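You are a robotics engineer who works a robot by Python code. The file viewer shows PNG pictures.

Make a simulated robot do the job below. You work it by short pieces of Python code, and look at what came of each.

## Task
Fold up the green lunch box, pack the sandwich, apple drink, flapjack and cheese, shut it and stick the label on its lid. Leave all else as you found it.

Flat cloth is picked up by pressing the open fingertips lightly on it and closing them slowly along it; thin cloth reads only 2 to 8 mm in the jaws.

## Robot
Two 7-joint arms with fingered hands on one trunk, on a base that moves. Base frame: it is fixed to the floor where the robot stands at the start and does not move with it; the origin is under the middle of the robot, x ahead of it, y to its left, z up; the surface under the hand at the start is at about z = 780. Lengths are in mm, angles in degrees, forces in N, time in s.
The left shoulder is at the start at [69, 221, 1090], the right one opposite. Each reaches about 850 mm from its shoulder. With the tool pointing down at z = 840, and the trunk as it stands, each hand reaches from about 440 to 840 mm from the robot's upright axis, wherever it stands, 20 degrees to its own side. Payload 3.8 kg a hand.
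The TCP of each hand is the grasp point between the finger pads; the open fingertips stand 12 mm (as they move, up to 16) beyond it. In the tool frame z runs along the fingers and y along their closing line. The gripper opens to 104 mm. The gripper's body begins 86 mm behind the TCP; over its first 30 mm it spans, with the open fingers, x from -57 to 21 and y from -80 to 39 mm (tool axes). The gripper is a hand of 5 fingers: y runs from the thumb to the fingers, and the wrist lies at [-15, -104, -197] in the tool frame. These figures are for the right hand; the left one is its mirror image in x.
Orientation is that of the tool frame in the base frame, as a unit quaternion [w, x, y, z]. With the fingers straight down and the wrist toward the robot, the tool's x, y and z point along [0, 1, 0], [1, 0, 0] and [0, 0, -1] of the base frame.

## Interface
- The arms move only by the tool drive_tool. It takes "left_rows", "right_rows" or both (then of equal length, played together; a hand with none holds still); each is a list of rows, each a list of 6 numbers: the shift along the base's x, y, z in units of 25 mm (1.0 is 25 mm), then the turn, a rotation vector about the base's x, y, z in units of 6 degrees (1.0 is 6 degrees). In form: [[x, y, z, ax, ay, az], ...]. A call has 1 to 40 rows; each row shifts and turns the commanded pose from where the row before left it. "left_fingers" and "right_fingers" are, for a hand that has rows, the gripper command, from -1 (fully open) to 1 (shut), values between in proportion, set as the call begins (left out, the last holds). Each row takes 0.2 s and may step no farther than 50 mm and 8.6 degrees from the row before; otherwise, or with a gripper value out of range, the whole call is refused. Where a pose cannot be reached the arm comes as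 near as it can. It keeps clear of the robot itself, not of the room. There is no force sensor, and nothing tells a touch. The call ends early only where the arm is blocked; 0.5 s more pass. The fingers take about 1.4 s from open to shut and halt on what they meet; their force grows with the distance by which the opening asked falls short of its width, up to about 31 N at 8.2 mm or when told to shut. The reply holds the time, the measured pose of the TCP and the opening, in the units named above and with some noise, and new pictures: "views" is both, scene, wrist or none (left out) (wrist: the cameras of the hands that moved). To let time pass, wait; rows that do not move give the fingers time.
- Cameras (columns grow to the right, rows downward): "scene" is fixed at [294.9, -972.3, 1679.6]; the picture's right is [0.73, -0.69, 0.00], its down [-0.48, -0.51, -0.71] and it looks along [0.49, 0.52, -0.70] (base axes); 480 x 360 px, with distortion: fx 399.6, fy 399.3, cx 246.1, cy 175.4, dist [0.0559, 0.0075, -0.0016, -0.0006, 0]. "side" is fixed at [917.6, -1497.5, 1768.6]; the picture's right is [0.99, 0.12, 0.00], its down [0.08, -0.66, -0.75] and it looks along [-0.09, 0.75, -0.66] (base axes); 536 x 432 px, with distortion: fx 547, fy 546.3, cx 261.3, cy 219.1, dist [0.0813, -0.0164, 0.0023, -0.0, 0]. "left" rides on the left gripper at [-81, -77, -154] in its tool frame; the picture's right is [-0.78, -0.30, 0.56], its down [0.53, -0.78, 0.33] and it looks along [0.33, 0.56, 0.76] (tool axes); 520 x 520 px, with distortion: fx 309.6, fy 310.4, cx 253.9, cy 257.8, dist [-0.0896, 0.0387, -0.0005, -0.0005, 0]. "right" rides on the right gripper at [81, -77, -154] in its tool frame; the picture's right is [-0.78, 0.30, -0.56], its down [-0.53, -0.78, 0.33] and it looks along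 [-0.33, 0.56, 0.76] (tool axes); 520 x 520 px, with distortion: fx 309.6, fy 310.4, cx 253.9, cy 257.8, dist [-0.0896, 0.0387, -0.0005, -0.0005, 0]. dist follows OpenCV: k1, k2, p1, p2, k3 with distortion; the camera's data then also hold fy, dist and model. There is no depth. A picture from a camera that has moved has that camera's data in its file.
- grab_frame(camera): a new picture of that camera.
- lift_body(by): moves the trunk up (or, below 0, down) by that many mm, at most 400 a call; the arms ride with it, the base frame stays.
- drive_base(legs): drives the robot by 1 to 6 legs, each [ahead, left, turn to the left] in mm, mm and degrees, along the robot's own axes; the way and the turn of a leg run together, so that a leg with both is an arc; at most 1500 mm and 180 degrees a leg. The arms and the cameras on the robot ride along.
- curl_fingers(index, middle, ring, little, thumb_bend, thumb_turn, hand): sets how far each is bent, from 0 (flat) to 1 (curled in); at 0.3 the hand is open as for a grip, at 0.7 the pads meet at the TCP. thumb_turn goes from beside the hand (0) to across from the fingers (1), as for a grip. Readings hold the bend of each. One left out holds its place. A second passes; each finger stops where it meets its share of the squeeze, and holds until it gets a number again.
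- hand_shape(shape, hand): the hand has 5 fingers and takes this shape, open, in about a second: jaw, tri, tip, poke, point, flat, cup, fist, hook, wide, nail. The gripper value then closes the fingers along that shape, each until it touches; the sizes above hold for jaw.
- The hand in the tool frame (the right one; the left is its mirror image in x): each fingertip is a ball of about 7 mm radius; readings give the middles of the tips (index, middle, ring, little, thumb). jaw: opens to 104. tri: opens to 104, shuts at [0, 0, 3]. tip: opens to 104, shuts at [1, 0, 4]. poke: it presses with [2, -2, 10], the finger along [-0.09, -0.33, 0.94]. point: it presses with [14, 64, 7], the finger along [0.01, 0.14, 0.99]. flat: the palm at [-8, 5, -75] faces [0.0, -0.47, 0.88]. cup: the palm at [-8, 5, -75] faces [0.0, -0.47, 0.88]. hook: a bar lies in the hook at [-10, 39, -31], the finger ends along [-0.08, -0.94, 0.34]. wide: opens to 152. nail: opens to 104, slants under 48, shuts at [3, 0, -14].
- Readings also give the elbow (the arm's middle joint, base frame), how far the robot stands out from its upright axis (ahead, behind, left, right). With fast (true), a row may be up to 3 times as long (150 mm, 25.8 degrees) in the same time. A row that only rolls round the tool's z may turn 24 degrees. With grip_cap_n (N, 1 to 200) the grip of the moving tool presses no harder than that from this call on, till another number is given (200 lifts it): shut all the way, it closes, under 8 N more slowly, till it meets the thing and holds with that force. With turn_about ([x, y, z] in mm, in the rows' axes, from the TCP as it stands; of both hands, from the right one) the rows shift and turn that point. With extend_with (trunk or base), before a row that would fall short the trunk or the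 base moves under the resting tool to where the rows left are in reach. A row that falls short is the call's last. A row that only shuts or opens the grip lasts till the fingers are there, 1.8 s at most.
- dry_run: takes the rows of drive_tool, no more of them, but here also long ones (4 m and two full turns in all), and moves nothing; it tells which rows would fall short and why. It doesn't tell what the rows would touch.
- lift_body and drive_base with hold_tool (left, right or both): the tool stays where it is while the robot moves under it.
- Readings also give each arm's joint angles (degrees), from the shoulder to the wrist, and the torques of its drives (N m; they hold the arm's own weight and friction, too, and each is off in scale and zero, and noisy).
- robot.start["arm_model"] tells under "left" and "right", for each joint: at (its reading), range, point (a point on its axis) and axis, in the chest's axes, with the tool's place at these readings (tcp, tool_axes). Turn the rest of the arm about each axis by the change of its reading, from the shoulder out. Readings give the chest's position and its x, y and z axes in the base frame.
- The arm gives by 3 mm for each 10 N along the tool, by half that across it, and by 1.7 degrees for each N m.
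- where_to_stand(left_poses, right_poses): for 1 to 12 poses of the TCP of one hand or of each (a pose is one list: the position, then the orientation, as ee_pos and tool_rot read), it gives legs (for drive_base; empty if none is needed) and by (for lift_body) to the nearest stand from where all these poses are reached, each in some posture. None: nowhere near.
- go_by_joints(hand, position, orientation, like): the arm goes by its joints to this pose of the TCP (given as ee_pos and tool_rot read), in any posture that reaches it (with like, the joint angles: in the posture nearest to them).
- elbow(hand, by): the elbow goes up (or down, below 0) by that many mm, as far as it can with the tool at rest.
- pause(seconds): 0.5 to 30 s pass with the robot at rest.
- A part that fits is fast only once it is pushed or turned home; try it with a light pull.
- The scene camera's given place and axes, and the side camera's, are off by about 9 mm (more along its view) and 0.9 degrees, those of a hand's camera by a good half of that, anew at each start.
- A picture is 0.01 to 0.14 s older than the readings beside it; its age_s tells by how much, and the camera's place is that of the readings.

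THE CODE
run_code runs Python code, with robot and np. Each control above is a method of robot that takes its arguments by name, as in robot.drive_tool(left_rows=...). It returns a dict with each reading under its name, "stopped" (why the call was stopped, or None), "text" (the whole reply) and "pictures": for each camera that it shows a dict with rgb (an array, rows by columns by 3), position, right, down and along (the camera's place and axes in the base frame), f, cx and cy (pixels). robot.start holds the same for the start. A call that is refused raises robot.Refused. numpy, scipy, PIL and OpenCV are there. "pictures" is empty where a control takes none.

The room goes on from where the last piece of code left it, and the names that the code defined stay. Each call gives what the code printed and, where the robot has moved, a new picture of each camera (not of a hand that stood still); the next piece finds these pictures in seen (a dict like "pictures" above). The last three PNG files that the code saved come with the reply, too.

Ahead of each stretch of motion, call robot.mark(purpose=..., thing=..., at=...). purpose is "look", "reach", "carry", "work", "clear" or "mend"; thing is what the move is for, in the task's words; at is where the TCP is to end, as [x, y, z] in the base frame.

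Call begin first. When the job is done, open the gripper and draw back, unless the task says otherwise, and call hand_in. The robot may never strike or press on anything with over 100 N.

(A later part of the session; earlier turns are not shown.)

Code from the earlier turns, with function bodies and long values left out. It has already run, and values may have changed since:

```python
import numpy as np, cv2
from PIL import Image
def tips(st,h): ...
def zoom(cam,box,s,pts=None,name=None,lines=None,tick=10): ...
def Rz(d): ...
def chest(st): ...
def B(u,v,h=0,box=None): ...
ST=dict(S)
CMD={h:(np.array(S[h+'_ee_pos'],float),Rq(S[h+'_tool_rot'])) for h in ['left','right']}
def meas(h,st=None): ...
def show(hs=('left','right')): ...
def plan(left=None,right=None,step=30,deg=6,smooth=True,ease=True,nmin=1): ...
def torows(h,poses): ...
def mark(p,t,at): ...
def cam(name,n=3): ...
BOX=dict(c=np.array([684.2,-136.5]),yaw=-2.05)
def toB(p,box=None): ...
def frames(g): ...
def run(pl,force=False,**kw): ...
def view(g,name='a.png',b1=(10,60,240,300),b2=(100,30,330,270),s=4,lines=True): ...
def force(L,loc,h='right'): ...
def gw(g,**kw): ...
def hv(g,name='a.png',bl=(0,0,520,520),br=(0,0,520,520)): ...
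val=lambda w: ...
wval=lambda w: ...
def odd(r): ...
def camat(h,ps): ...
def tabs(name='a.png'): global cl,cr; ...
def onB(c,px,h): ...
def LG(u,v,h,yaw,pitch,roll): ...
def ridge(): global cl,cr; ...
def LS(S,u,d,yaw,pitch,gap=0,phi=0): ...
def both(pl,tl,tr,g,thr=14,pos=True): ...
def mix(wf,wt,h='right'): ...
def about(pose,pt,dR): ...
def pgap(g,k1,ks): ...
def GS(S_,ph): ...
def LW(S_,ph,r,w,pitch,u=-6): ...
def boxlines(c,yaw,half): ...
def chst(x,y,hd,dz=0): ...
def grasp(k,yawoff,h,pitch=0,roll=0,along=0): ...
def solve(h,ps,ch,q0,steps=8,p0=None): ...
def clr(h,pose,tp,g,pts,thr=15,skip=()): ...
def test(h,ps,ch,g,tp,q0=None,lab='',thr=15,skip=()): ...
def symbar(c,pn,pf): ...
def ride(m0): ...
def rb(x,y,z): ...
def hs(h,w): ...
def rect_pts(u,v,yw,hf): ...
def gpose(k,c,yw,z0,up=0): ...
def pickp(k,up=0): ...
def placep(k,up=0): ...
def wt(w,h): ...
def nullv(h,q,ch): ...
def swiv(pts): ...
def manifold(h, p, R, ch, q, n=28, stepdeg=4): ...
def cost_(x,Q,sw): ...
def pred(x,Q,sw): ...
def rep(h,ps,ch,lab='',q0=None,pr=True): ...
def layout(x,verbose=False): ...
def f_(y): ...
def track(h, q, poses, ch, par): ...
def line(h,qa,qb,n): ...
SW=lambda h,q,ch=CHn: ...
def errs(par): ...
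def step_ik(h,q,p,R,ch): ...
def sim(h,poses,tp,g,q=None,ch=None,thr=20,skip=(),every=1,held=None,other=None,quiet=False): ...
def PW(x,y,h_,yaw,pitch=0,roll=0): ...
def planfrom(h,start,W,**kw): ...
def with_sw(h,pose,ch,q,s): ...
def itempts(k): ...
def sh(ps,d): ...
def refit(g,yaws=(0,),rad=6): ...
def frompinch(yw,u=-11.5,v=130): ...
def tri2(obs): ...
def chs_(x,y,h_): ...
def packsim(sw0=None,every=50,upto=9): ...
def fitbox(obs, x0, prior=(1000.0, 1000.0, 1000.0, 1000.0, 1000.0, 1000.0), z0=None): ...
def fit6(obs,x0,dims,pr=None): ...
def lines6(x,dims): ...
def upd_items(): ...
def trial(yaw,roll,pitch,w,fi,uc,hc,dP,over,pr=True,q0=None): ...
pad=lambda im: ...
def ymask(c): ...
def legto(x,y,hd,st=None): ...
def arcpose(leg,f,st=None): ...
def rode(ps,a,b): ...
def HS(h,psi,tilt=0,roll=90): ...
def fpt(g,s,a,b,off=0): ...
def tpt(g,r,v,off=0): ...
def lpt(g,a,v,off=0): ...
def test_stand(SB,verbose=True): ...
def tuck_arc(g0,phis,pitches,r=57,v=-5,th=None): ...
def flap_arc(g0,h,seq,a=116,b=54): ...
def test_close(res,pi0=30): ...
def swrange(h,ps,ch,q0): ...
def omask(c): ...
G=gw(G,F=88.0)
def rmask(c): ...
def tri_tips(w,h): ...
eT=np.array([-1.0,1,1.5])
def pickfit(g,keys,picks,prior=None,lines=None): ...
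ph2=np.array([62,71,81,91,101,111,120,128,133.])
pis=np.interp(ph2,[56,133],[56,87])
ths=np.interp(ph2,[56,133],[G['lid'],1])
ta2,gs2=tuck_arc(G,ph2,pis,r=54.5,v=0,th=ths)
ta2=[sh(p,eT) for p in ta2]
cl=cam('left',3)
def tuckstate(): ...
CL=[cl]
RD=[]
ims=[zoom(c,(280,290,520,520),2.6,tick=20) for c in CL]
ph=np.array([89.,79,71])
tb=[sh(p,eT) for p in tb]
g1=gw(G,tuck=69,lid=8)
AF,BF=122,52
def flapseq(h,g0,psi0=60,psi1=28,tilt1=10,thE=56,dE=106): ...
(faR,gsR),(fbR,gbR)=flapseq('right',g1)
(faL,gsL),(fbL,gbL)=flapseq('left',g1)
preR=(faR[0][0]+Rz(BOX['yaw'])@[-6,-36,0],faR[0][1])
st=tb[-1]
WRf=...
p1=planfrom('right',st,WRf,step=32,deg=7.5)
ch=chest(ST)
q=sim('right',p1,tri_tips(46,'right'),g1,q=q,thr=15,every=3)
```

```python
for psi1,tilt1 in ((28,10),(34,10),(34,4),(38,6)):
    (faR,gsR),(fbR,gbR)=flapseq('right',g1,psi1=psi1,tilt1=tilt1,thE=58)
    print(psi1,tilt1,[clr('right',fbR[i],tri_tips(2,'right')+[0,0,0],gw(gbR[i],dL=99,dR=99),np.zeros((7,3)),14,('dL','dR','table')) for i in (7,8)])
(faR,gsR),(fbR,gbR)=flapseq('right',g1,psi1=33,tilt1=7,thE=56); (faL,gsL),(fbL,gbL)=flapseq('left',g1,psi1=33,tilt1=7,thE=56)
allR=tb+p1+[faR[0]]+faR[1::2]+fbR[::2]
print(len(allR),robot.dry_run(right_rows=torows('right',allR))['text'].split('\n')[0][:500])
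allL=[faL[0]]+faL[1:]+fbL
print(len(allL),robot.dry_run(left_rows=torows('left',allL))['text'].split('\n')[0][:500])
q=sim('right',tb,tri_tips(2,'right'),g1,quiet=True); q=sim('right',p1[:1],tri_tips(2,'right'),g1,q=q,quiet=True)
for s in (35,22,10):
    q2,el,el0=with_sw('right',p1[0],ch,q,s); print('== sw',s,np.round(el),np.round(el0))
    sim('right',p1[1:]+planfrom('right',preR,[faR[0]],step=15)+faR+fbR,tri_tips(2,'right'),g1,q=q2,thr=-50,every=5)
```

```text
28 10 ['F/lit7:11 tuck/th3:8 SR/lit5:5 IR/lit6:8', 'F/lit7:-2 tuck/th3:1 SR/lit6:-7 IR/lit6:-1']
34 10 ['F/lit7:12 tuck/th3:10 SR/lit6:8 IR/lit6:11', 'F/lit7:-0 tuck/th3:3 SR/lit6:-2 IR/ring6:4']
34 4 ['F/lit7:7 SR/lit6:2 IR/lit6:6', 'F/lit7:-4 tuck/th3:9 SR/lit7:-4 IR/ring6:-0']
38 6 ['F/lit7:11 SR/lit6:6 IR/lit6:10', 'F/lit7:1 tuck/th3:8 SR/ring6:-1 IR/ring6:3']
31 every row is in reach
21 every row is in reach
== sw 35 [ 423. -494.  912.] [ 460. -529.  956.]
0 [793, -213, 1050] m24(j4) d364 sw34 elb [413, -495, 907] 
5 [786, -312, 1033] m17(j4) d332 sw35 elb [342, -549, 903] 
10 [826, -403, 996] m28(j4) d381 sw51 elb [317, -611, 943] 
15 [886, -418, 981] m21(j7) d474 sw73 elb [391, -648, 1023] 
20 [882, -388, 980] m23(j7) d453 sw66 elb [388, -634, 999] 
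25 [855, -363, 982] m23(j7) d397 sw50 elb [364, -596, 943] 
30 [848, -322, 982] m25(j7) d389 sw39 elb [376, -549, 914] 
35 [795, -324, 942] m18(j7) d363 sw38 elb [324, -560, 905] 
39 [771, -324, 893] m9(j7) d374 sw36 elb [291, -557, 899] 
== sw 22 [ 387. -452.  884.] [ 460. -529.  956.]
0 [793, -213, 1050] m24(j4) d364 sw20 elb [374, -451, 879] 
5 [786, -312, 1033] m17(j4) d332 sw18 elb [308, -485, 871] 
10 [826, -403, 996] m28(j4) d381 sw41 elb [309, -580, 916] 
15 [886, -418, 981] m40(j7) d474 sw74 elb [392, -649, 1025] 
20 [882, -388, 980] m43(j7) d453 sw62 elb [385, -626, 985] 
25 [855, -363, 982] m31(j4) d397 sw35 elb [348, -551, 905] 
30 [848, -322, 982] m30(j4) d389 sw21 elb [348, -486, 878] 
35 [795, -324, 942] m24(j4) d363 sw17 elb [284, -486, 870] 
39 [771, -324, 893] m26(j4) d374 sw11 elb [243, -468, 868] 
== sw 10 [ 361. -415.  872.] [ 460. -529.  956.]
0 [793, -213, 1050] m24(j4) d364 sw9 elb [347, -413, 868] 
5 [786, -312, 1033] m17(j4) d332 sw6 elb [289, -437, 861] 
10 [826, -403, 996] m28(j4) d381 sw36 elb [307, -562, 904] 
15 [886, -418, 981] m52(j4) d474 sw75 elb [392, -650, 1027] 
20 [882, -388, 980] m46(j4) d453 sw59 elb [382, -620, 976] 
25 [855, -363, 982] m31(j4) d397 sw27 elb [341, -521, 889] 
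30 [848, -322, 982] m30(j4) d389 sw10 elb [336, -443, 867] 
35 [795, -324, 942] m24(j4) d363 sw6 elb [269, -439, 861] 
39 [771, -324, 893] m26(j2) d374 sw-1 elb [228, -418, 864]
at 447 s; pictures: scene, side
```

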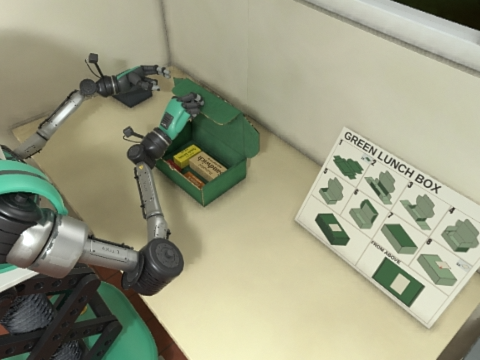

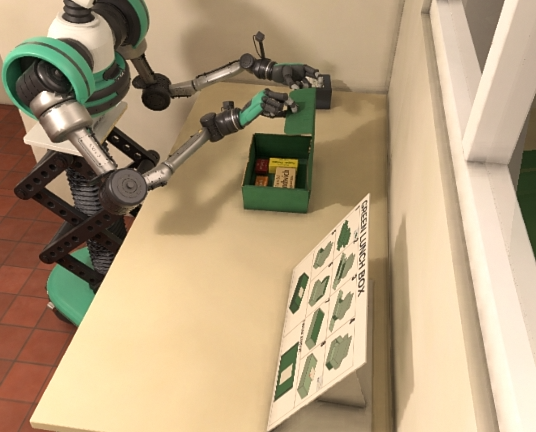

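```python
r=run({'right':tb}); print(force(ST,[0,0,0],'right')[0])
mark('reach','green lunch box',faR[0][0])
r=run({'right':[CMD['right']]+p1},right_fingers=val(46)); show()
cr=cam('right',1); cr=cam('right',3); cl=cam('left',3); cs=[cam('scene',3),cam('side',3)]
hv(g1,'a.png'); view(g1,'b.png',b1=(130,40,310,220),b2=(220,50,400,230),s=5)
```

```text
[-0.2 -1.8 -2. ]
left tcp [866.3  13.5 978.7] err [-3.5  1.   3.6] rot err [ 0.5 -0.3  0. ] w 66.1 tri bend [0.44, 0.45, 0.95, 0.96, 0.45, 0.99] 
   q [13.7, 13.1, 10.4, 106.2, 56.9, -37.0, 46.8] tq [10.09, 3.92, 1.95, 6.66, 0.45, 0.89, -0.07] elb [361.1, 100.1, 876.8]
right tcp [ 889.7 -427.2  978.9] err [ 4.1 -2.8 -2.3] rot err [ 0.1  0.2 -0.7] w 45.5 tri bend [0.52, 0.52, 0.95, 0.96, 0.52, 1.0] 
   q [44.8, 56.7, -47.8, 91.3, -10.5, 1.6, 161.4] tq [14.22, 6.24, 8.85, 3.06, 0.0, 0.41, 0.01] elb [388.8, -650.6, 1021.2]
at 454 s; pictures: scene, right, side, a.png, b.png
```

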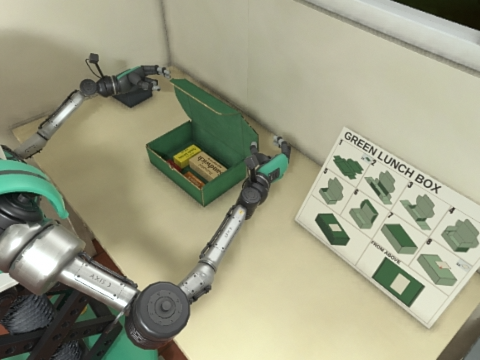

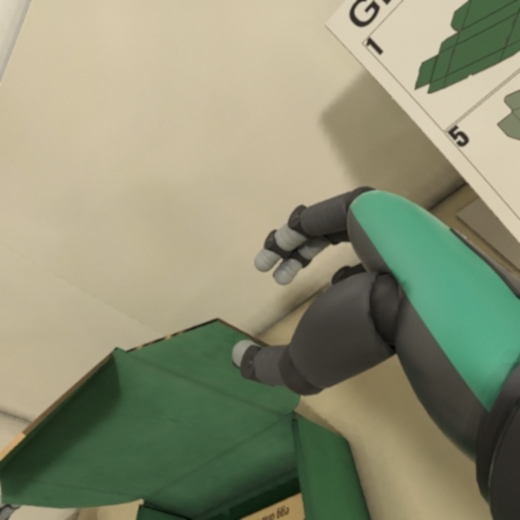

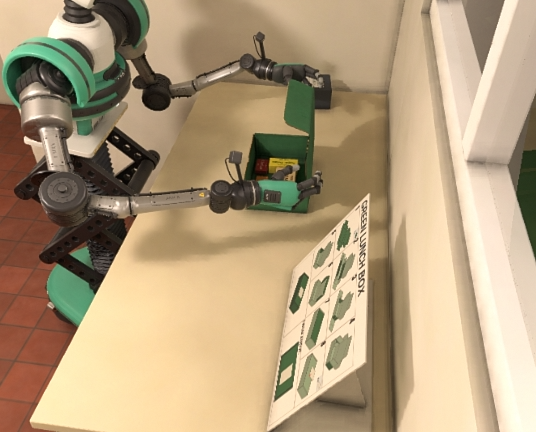

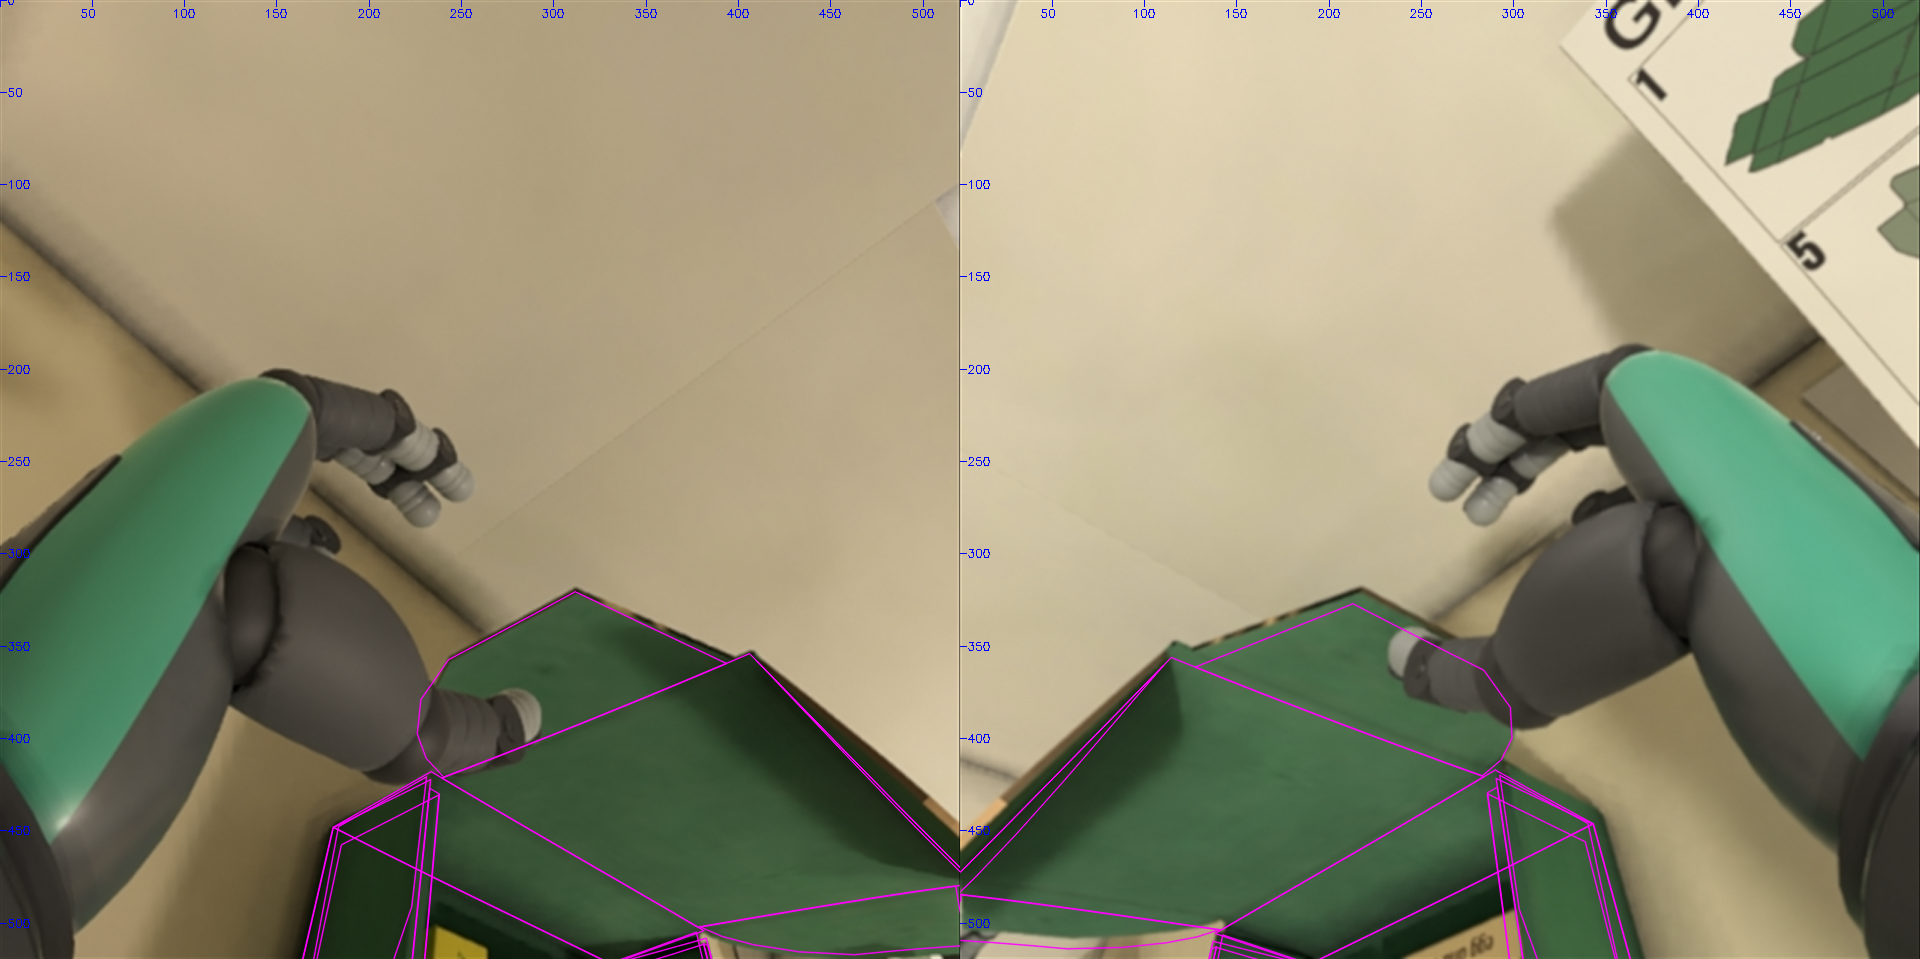

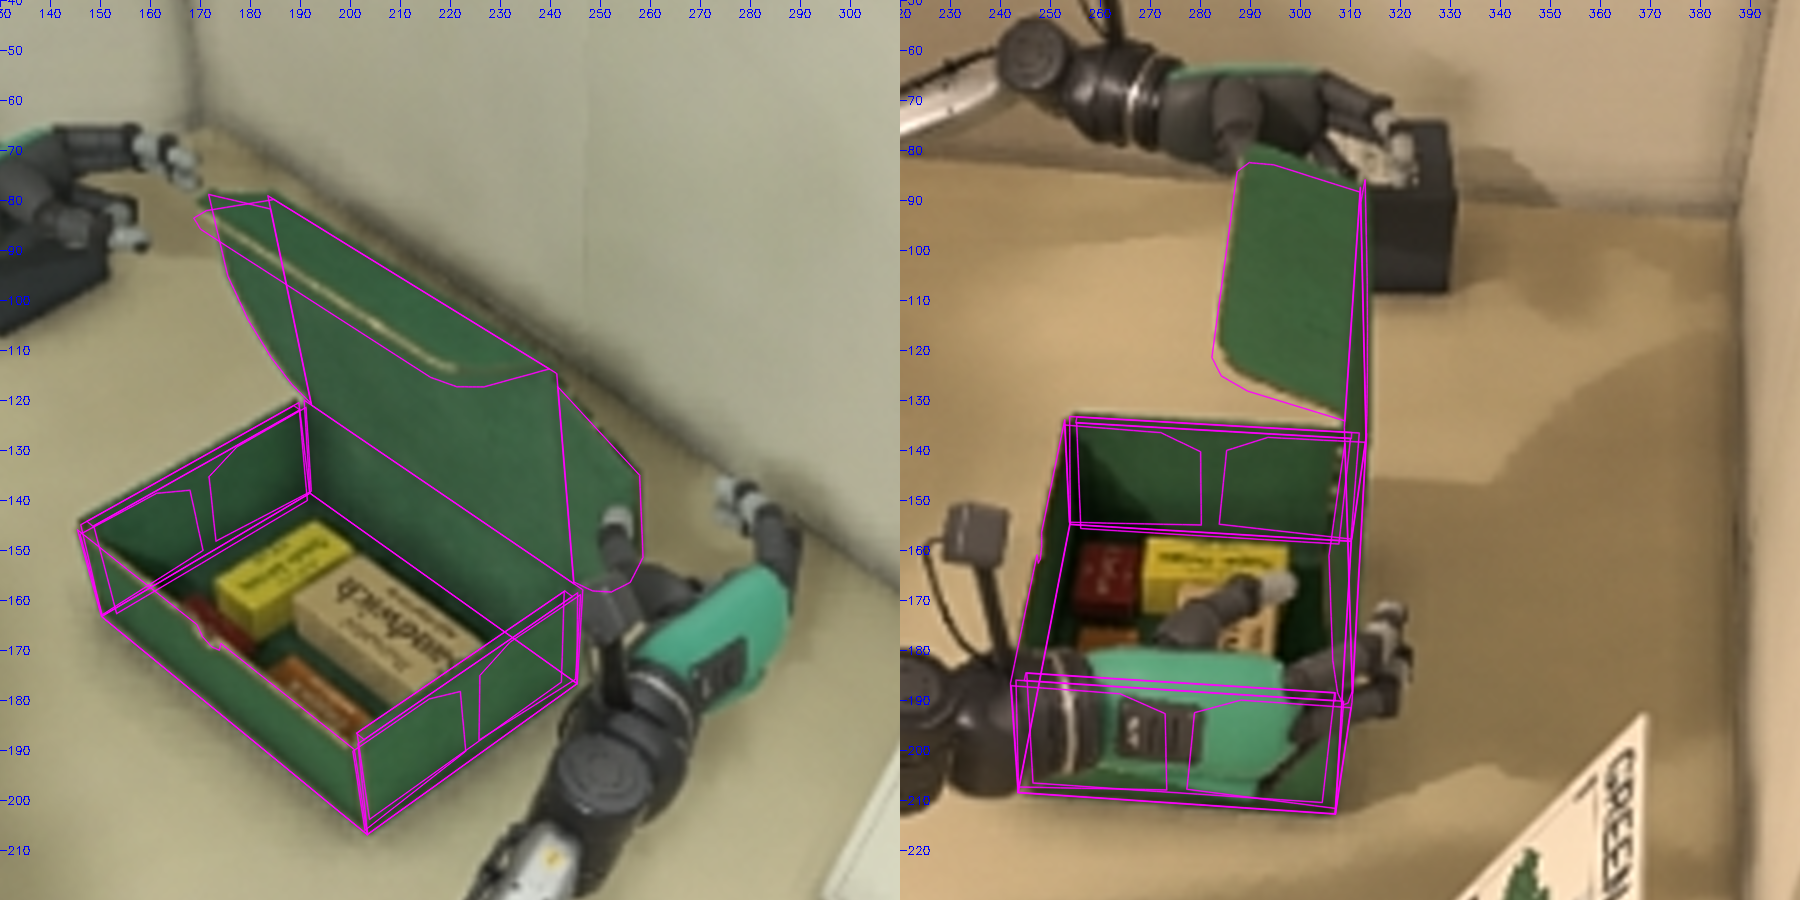

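```python
g1=gw(G,tuck=63,lid=8); G=g1
eFR=np.array([-0.5,-1.0,4.5]); eFL=np.array([3.0,-1,-3.0])
(faR,gsR),(fbR,gbR)=flapseq('right',g1,psi1=33,tilt1=7,thE=56); (faL,gsL),(fbL,gbL)=flapseq('left',g1,psi1=33,tilt1=7,thE=56)
faR=[sh(p,eFR) for p in faR]; fbR=[sh(p,eFR) for p in fbR]; faL=[sh(p,eFL) for p in faL]; fbL=[sh(p,eFL) for p in fbL]
pl=plan(left=[faL[0]],right=[faR[0]],step=14,deg=5)
sim('left',pl['left'],tri_tips(46,'left'),g1,thr=12,every=9); sim('right',pl['right'],tri_tips(46,'right'),g1,thr=12,every=9)
r=run(pl,left_fingers=val(46)); show()
cr=cam('right',1); cr=cam('right',3); cl=cam('left',3)
for h,k in (('left','dL'),('right','dR')):
    R_,t_=frames(g1)[k]; print(np.round((tips(ST,h)[[0,1,4]]-t_)@R_*[1,1 if h=='left' else -1,1]-[166.5,123,0],1))
hv(g1,'a.png',(130,170,430,470),(90,170,390,470))
```

```text
0 [871, 7, 975] m35(j2) d426 sw12 elb [367, 95, 874] 
4 [883, -34, 978] m30(j2) d428 sw7 elb [379, 68, 872] 
0 [886, -420, 982] m10(j7) d473 sw73 elb [390, -649, 1022] 
4 [890, -389, 986] m10(j7) d468 sw72 elb [402, -641, 1020] 
left tcp [880.2 -34.6 979.3] err [-2.6 -0.4  1.1] rot err [ 0.4 -0.3  0.1] w 45.4 tri bend [0.52, 0.52, 0.95, 0.96, 0.53, 1.0] 
   q [16.4, 13.3, 1.9, 104.7, 46.7, -31.7, 56.6] tq [10.78, 2.15, 2.01, 6.65, 0.37, 0.96, -0.09] elb [376.6, 96.6, 876.6]
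right tcp [ 893.7 -390.9  983.7] err [ 3.7 -1.7 -2. ] rot err [ 0.   0.2 -0.7] w 45.5 tri bend [0.52, 0.52, 0.95, 0.96, 0.52, 1.0] 
   q [46.4, 53.6, -49.5, 93.3, 0.0, -3.4, 149.5] tq [13.51, 4.57, 8.91, 3.16, -0.24, 0.67, -0.02] elb [402.5, -637.8, 1015.5]
[[125.8  64.4 -27. ]
 [109.4  65.  -25.1]
 [123.1  35.4  25.6]]
[[131.   65.2 -37.1]
 [113.4  67.3 -33.8]
 [125.6  41.   19.4]]
at 455 s; pictures: scene, right, left, side, a.png
```

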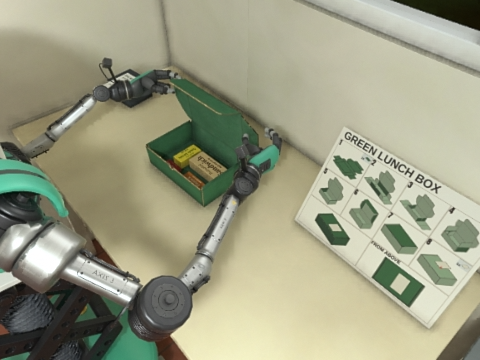

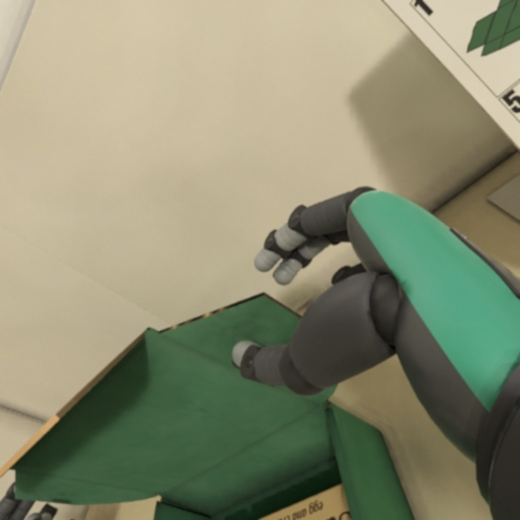

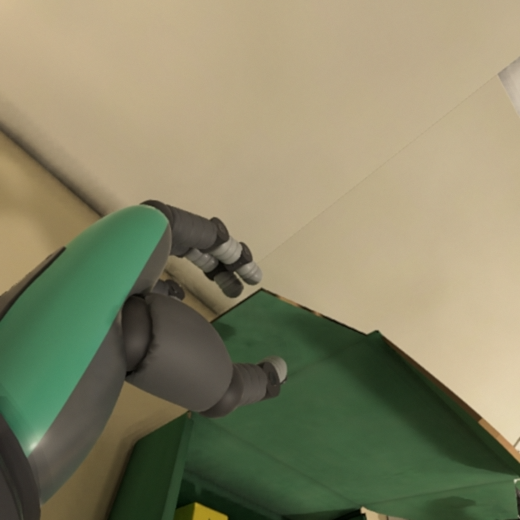

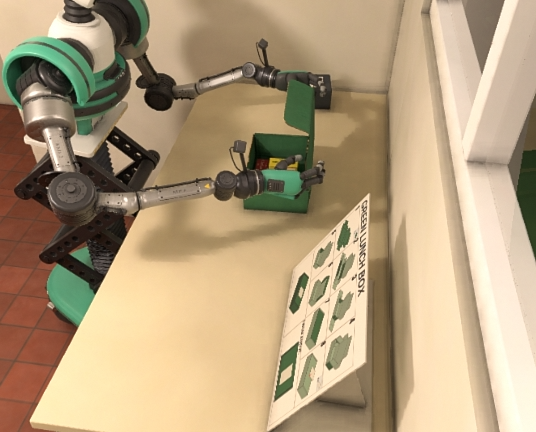

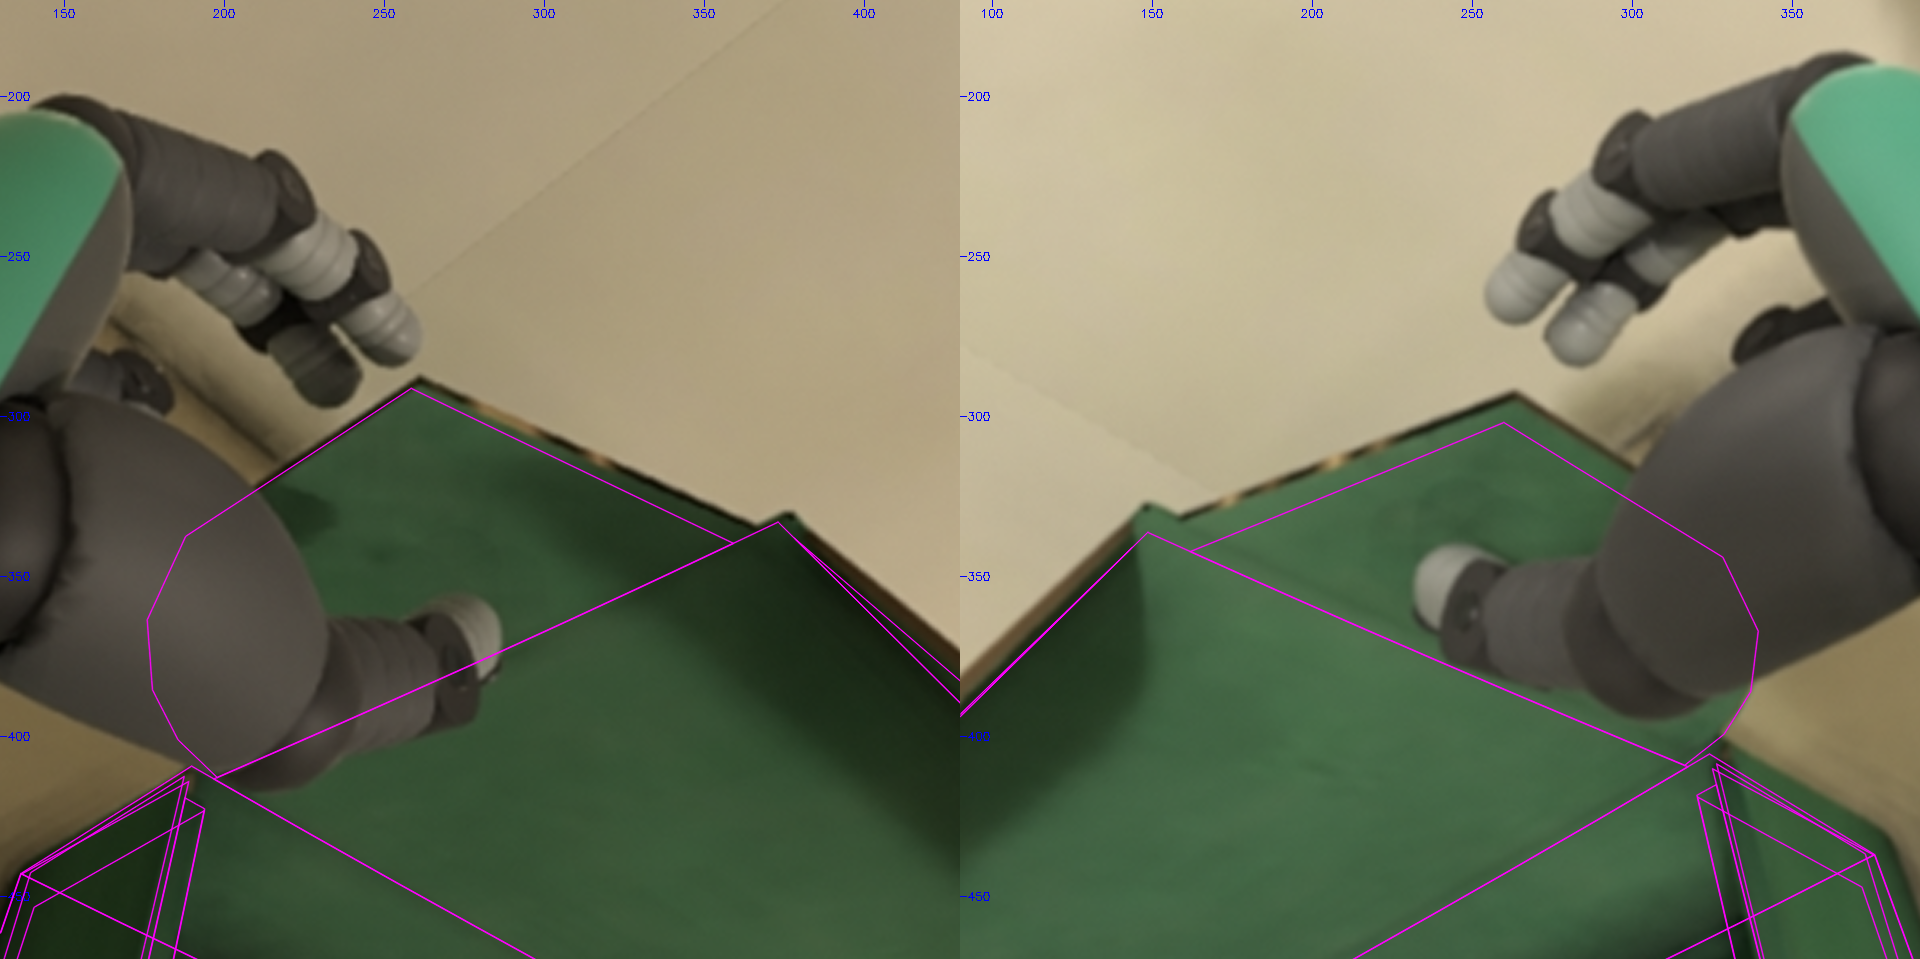

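```python
mark('work','green lunch box',faR[-1][0])
r=run({'left':[CMD['left']],'right':[CMD['right']]},left_fingers=1,right_fingers=1,grip_cap_n=18)
print(ST['left_width'],ST['right_width'],ST['left_fingertips'],ST['right_fingertips'])
r=run({'left':faL[1:7],'right':faR[1:7]}); show(); print(force(ST,[0,0,0],'left')[0],force(ST,[0,0,0],'right')[0])
cr=cam('right',1); cr=cam('right',3); cl=cam('left',3); cs=[cam('scene',3),cam('side',3)]
hv(gsR[6],'a.png'); view(gsR[6],'b.png',b1=(130,40,310,220),b2=(220,50,400,230),s=5)
```

```text
0.0 1.1 [[-7.6, 5.3, 4.6], [9.4, 7.4, 3.8], [25.6, -7.0, -60.7], [35.3, -8.5, -66.6], [-0.8, -6.8, 1.3]] [[6.4, 1.8, 3.0], [-9.6, 3.8, 1.7], [-24.2, -6.9, -61.4], [-36.1, -8.1, -66.2], [-1.1, -11.0, 2.3]]
left tcp [844.8 -57.1 978.2] err [-4.   4.  -0.5] rot err [ 0.7 -0.2  0.5] w 0.4 tri bend [0.7, 0.71, 1.0, 1.0, 0.7, 1.0] 
   q [6.0, -9.6, -0.8, 118.5, -5.7, -31.2, 81.1] tq [10.0, -3.55, -4.43, 6.81, 0.51, 1.61, -0.04] elb [317.3, -17.9, 862.5]
right tcp [ 857.7 -368.2  985.1] err [ 3.2 -3.8 -1.1] rot err [-0.   0.2 -1.1] w 0.2 tri bend [0.71, 0.72, 1.0, 1.0, 0.67, 1.0] 
   q [25.4, 40.6, -31.1, 112.3, -17.9, -36.2, 146.8] tq [11.08, 1.77, 4.33, 5.75, -0.34, 1.45, -0.17] elb [360.2, -592.1, 939.8]
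[ 5.6 -5.   1.6] [ 3.8  6.1 -1.6]
at 459 s; pictures: scene, right, left, side, a.png, b.png
```

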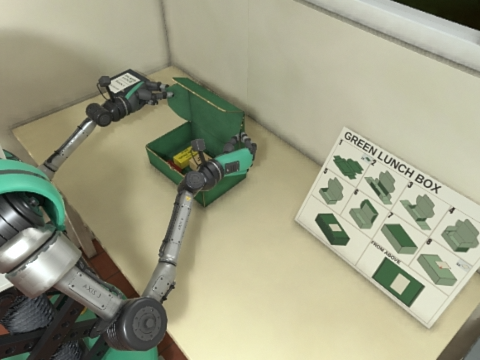

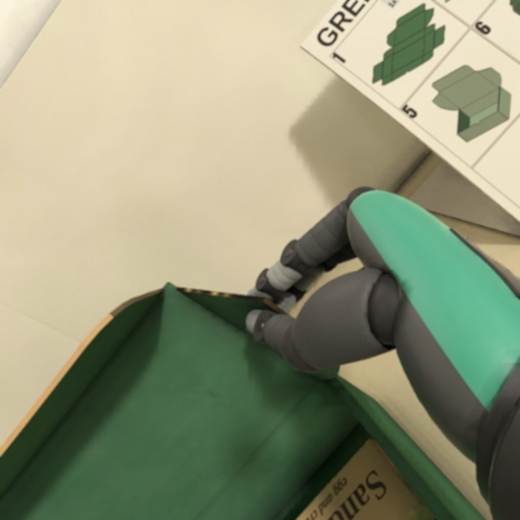

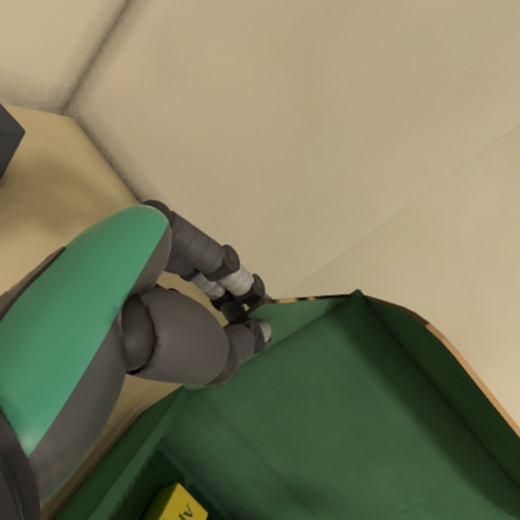

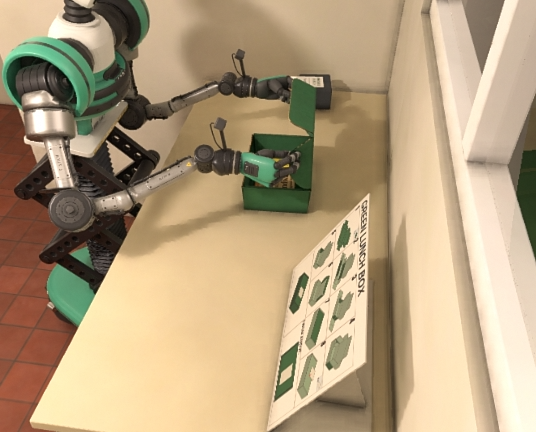

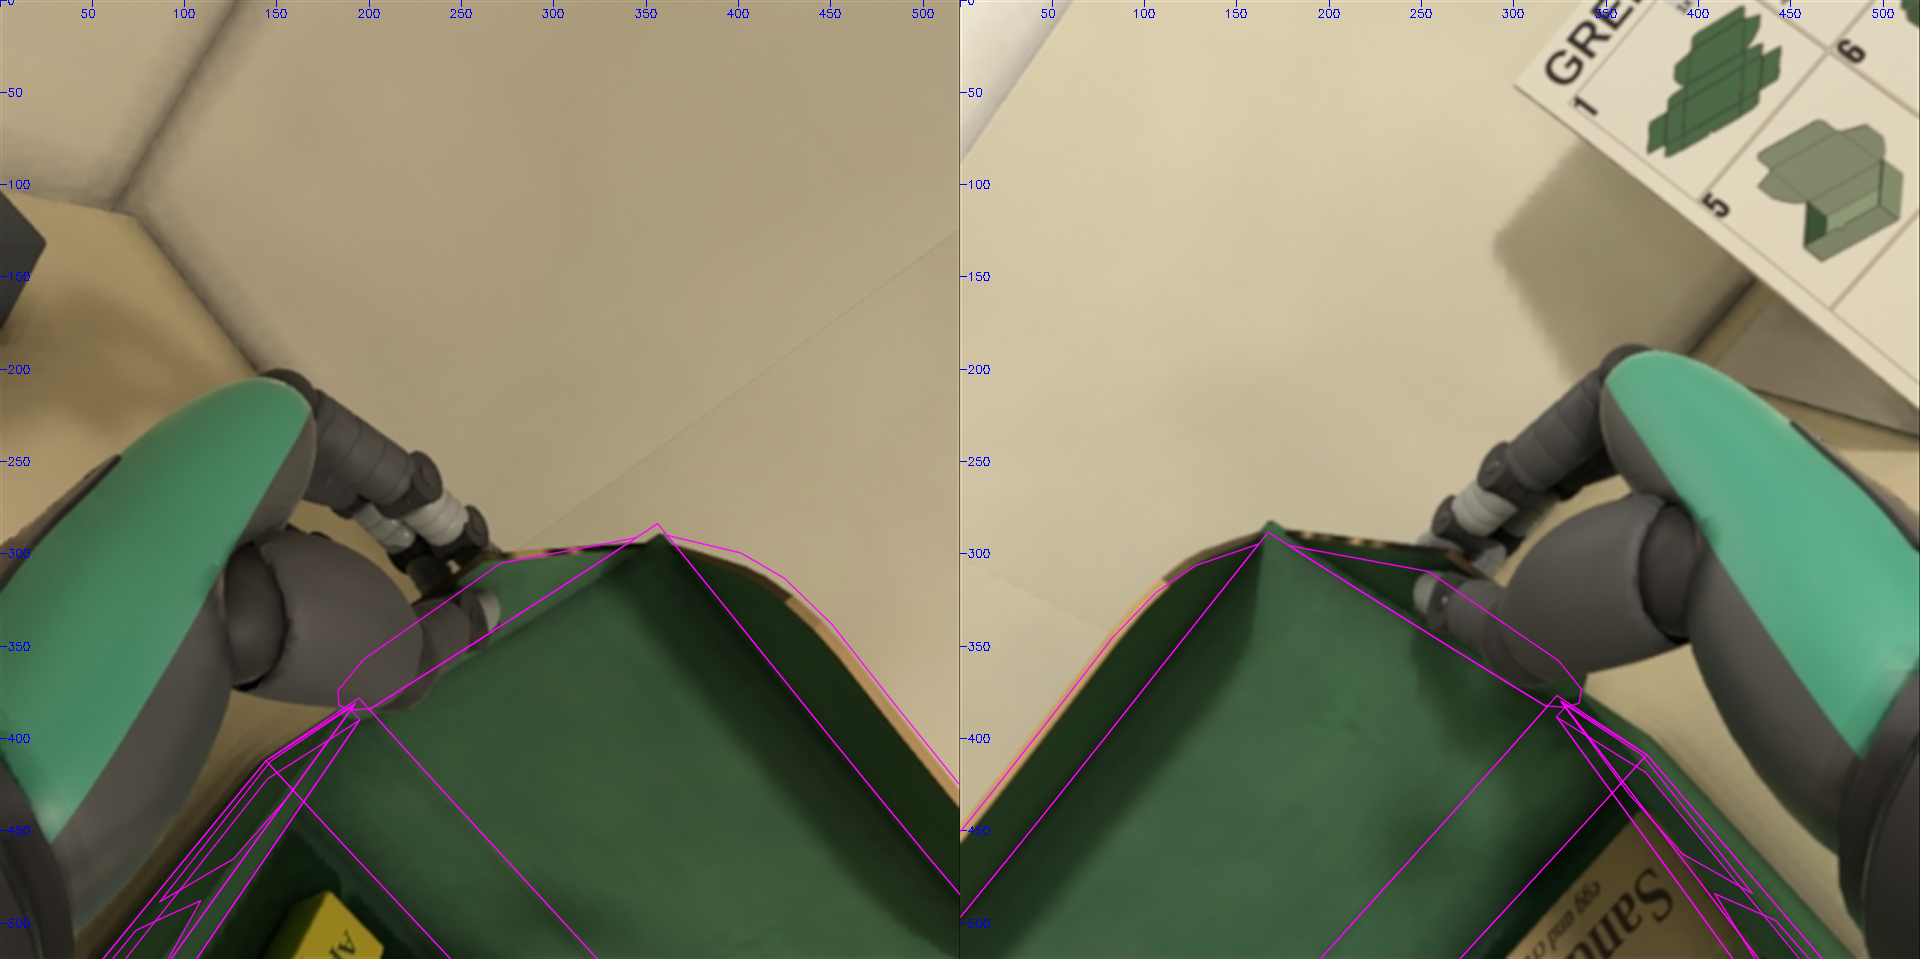

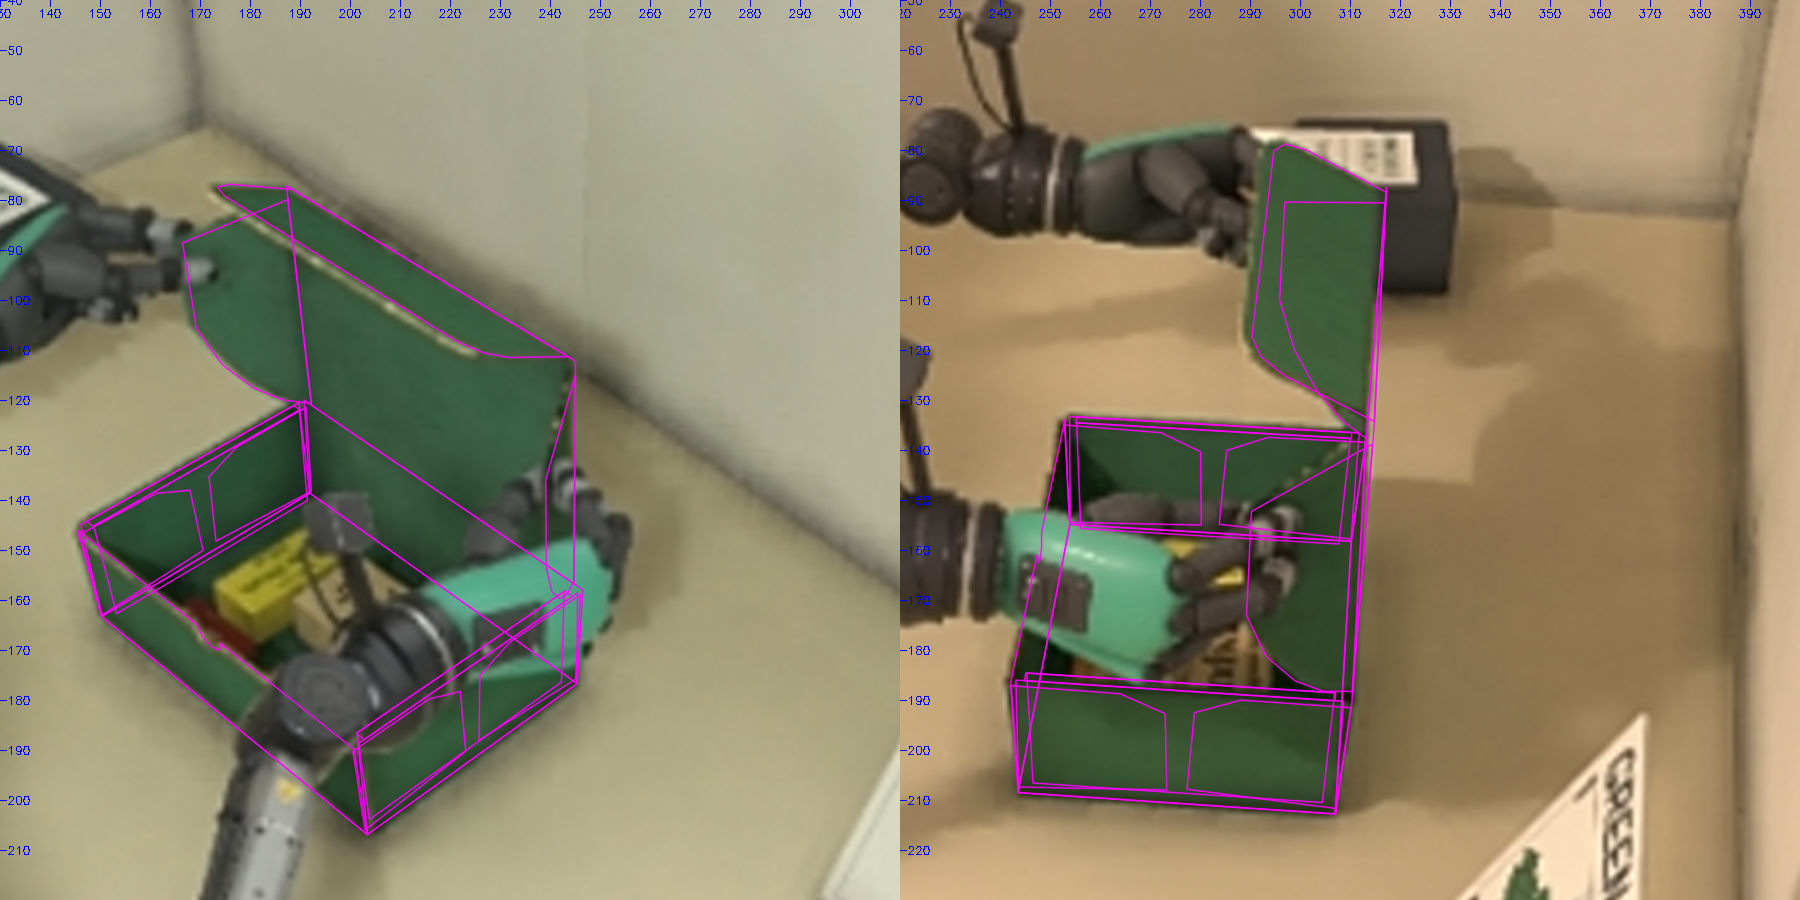

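```python
r=run({'left':faL[7:],'right':faR[7:]},grip_cap_n=12); show(); print(force(ST,[0,0,0],'left')[0],force(ST,[0,0,0],'right')[0])
cr=cam('right',1); cr=cam('right',3); cl=cam('left',3); cs=[cam('scene',3),cam('side',3)]
g_=gw(gsR[-1],dL=100,dR=100)
print(np.round(toB(tips(ST,'left')[[0,1,4]]),1),np.round(toB(tips(ST,'right')[[0,1,4]]-[3,-4,3]),1))
hv(g_,'a.png'); view(g_,'b.png',b1=(130,40,310,220),b2=(220,50,400,230),s=5)
```

```text
left tcp [841.4 -92.3 979.4] err [-3.1 10.4  0.6] rot err [0.5 0.2 1.6] w 2.5 tri bend [0.67, 0.69, 1.0, 1.0, 0.69, 1.0] 
   q [13.7, 11.7, -24.7, 116.7, -42.6, -51.2, 134.5] tq [11.57, -4.6, -4.9, 8.14, 0.54, 4.08, -0.23] elb [357.7, 77.3, 867.3]
right tcp [ 850.3 -330.6  984.6] err [ 2.7 -7.5 -1.7] rot err [-0.   0.3 -2.2] w 0.4 tri bend [0.65, 0.7, 1.0, 1.0, 0.67, 1.0] 
   q [25.6, 29.6, -34.5, 114.2, -29.0, -51.3, 145.5] tq [9.69, -3.79, -1.26, 7.58, 0.53, 3.68, -0.32] elb [378.0, -544.6, 910.0]
[  7.7 -16.6   2.4] [ 5.1 16.7 -2. ]
[[ 50.4 124.2 209.4]
 [ 45.8 126.  191.7]
 [ 37.3 110.8 200.2]] [[  46.  -116.3  210.1]
 [  43.7 -120.3  194.6]
 [  35.3 -102.3  202.1]]
at 462 s; pictures: scene, right, left, side, a.png, b.png
```

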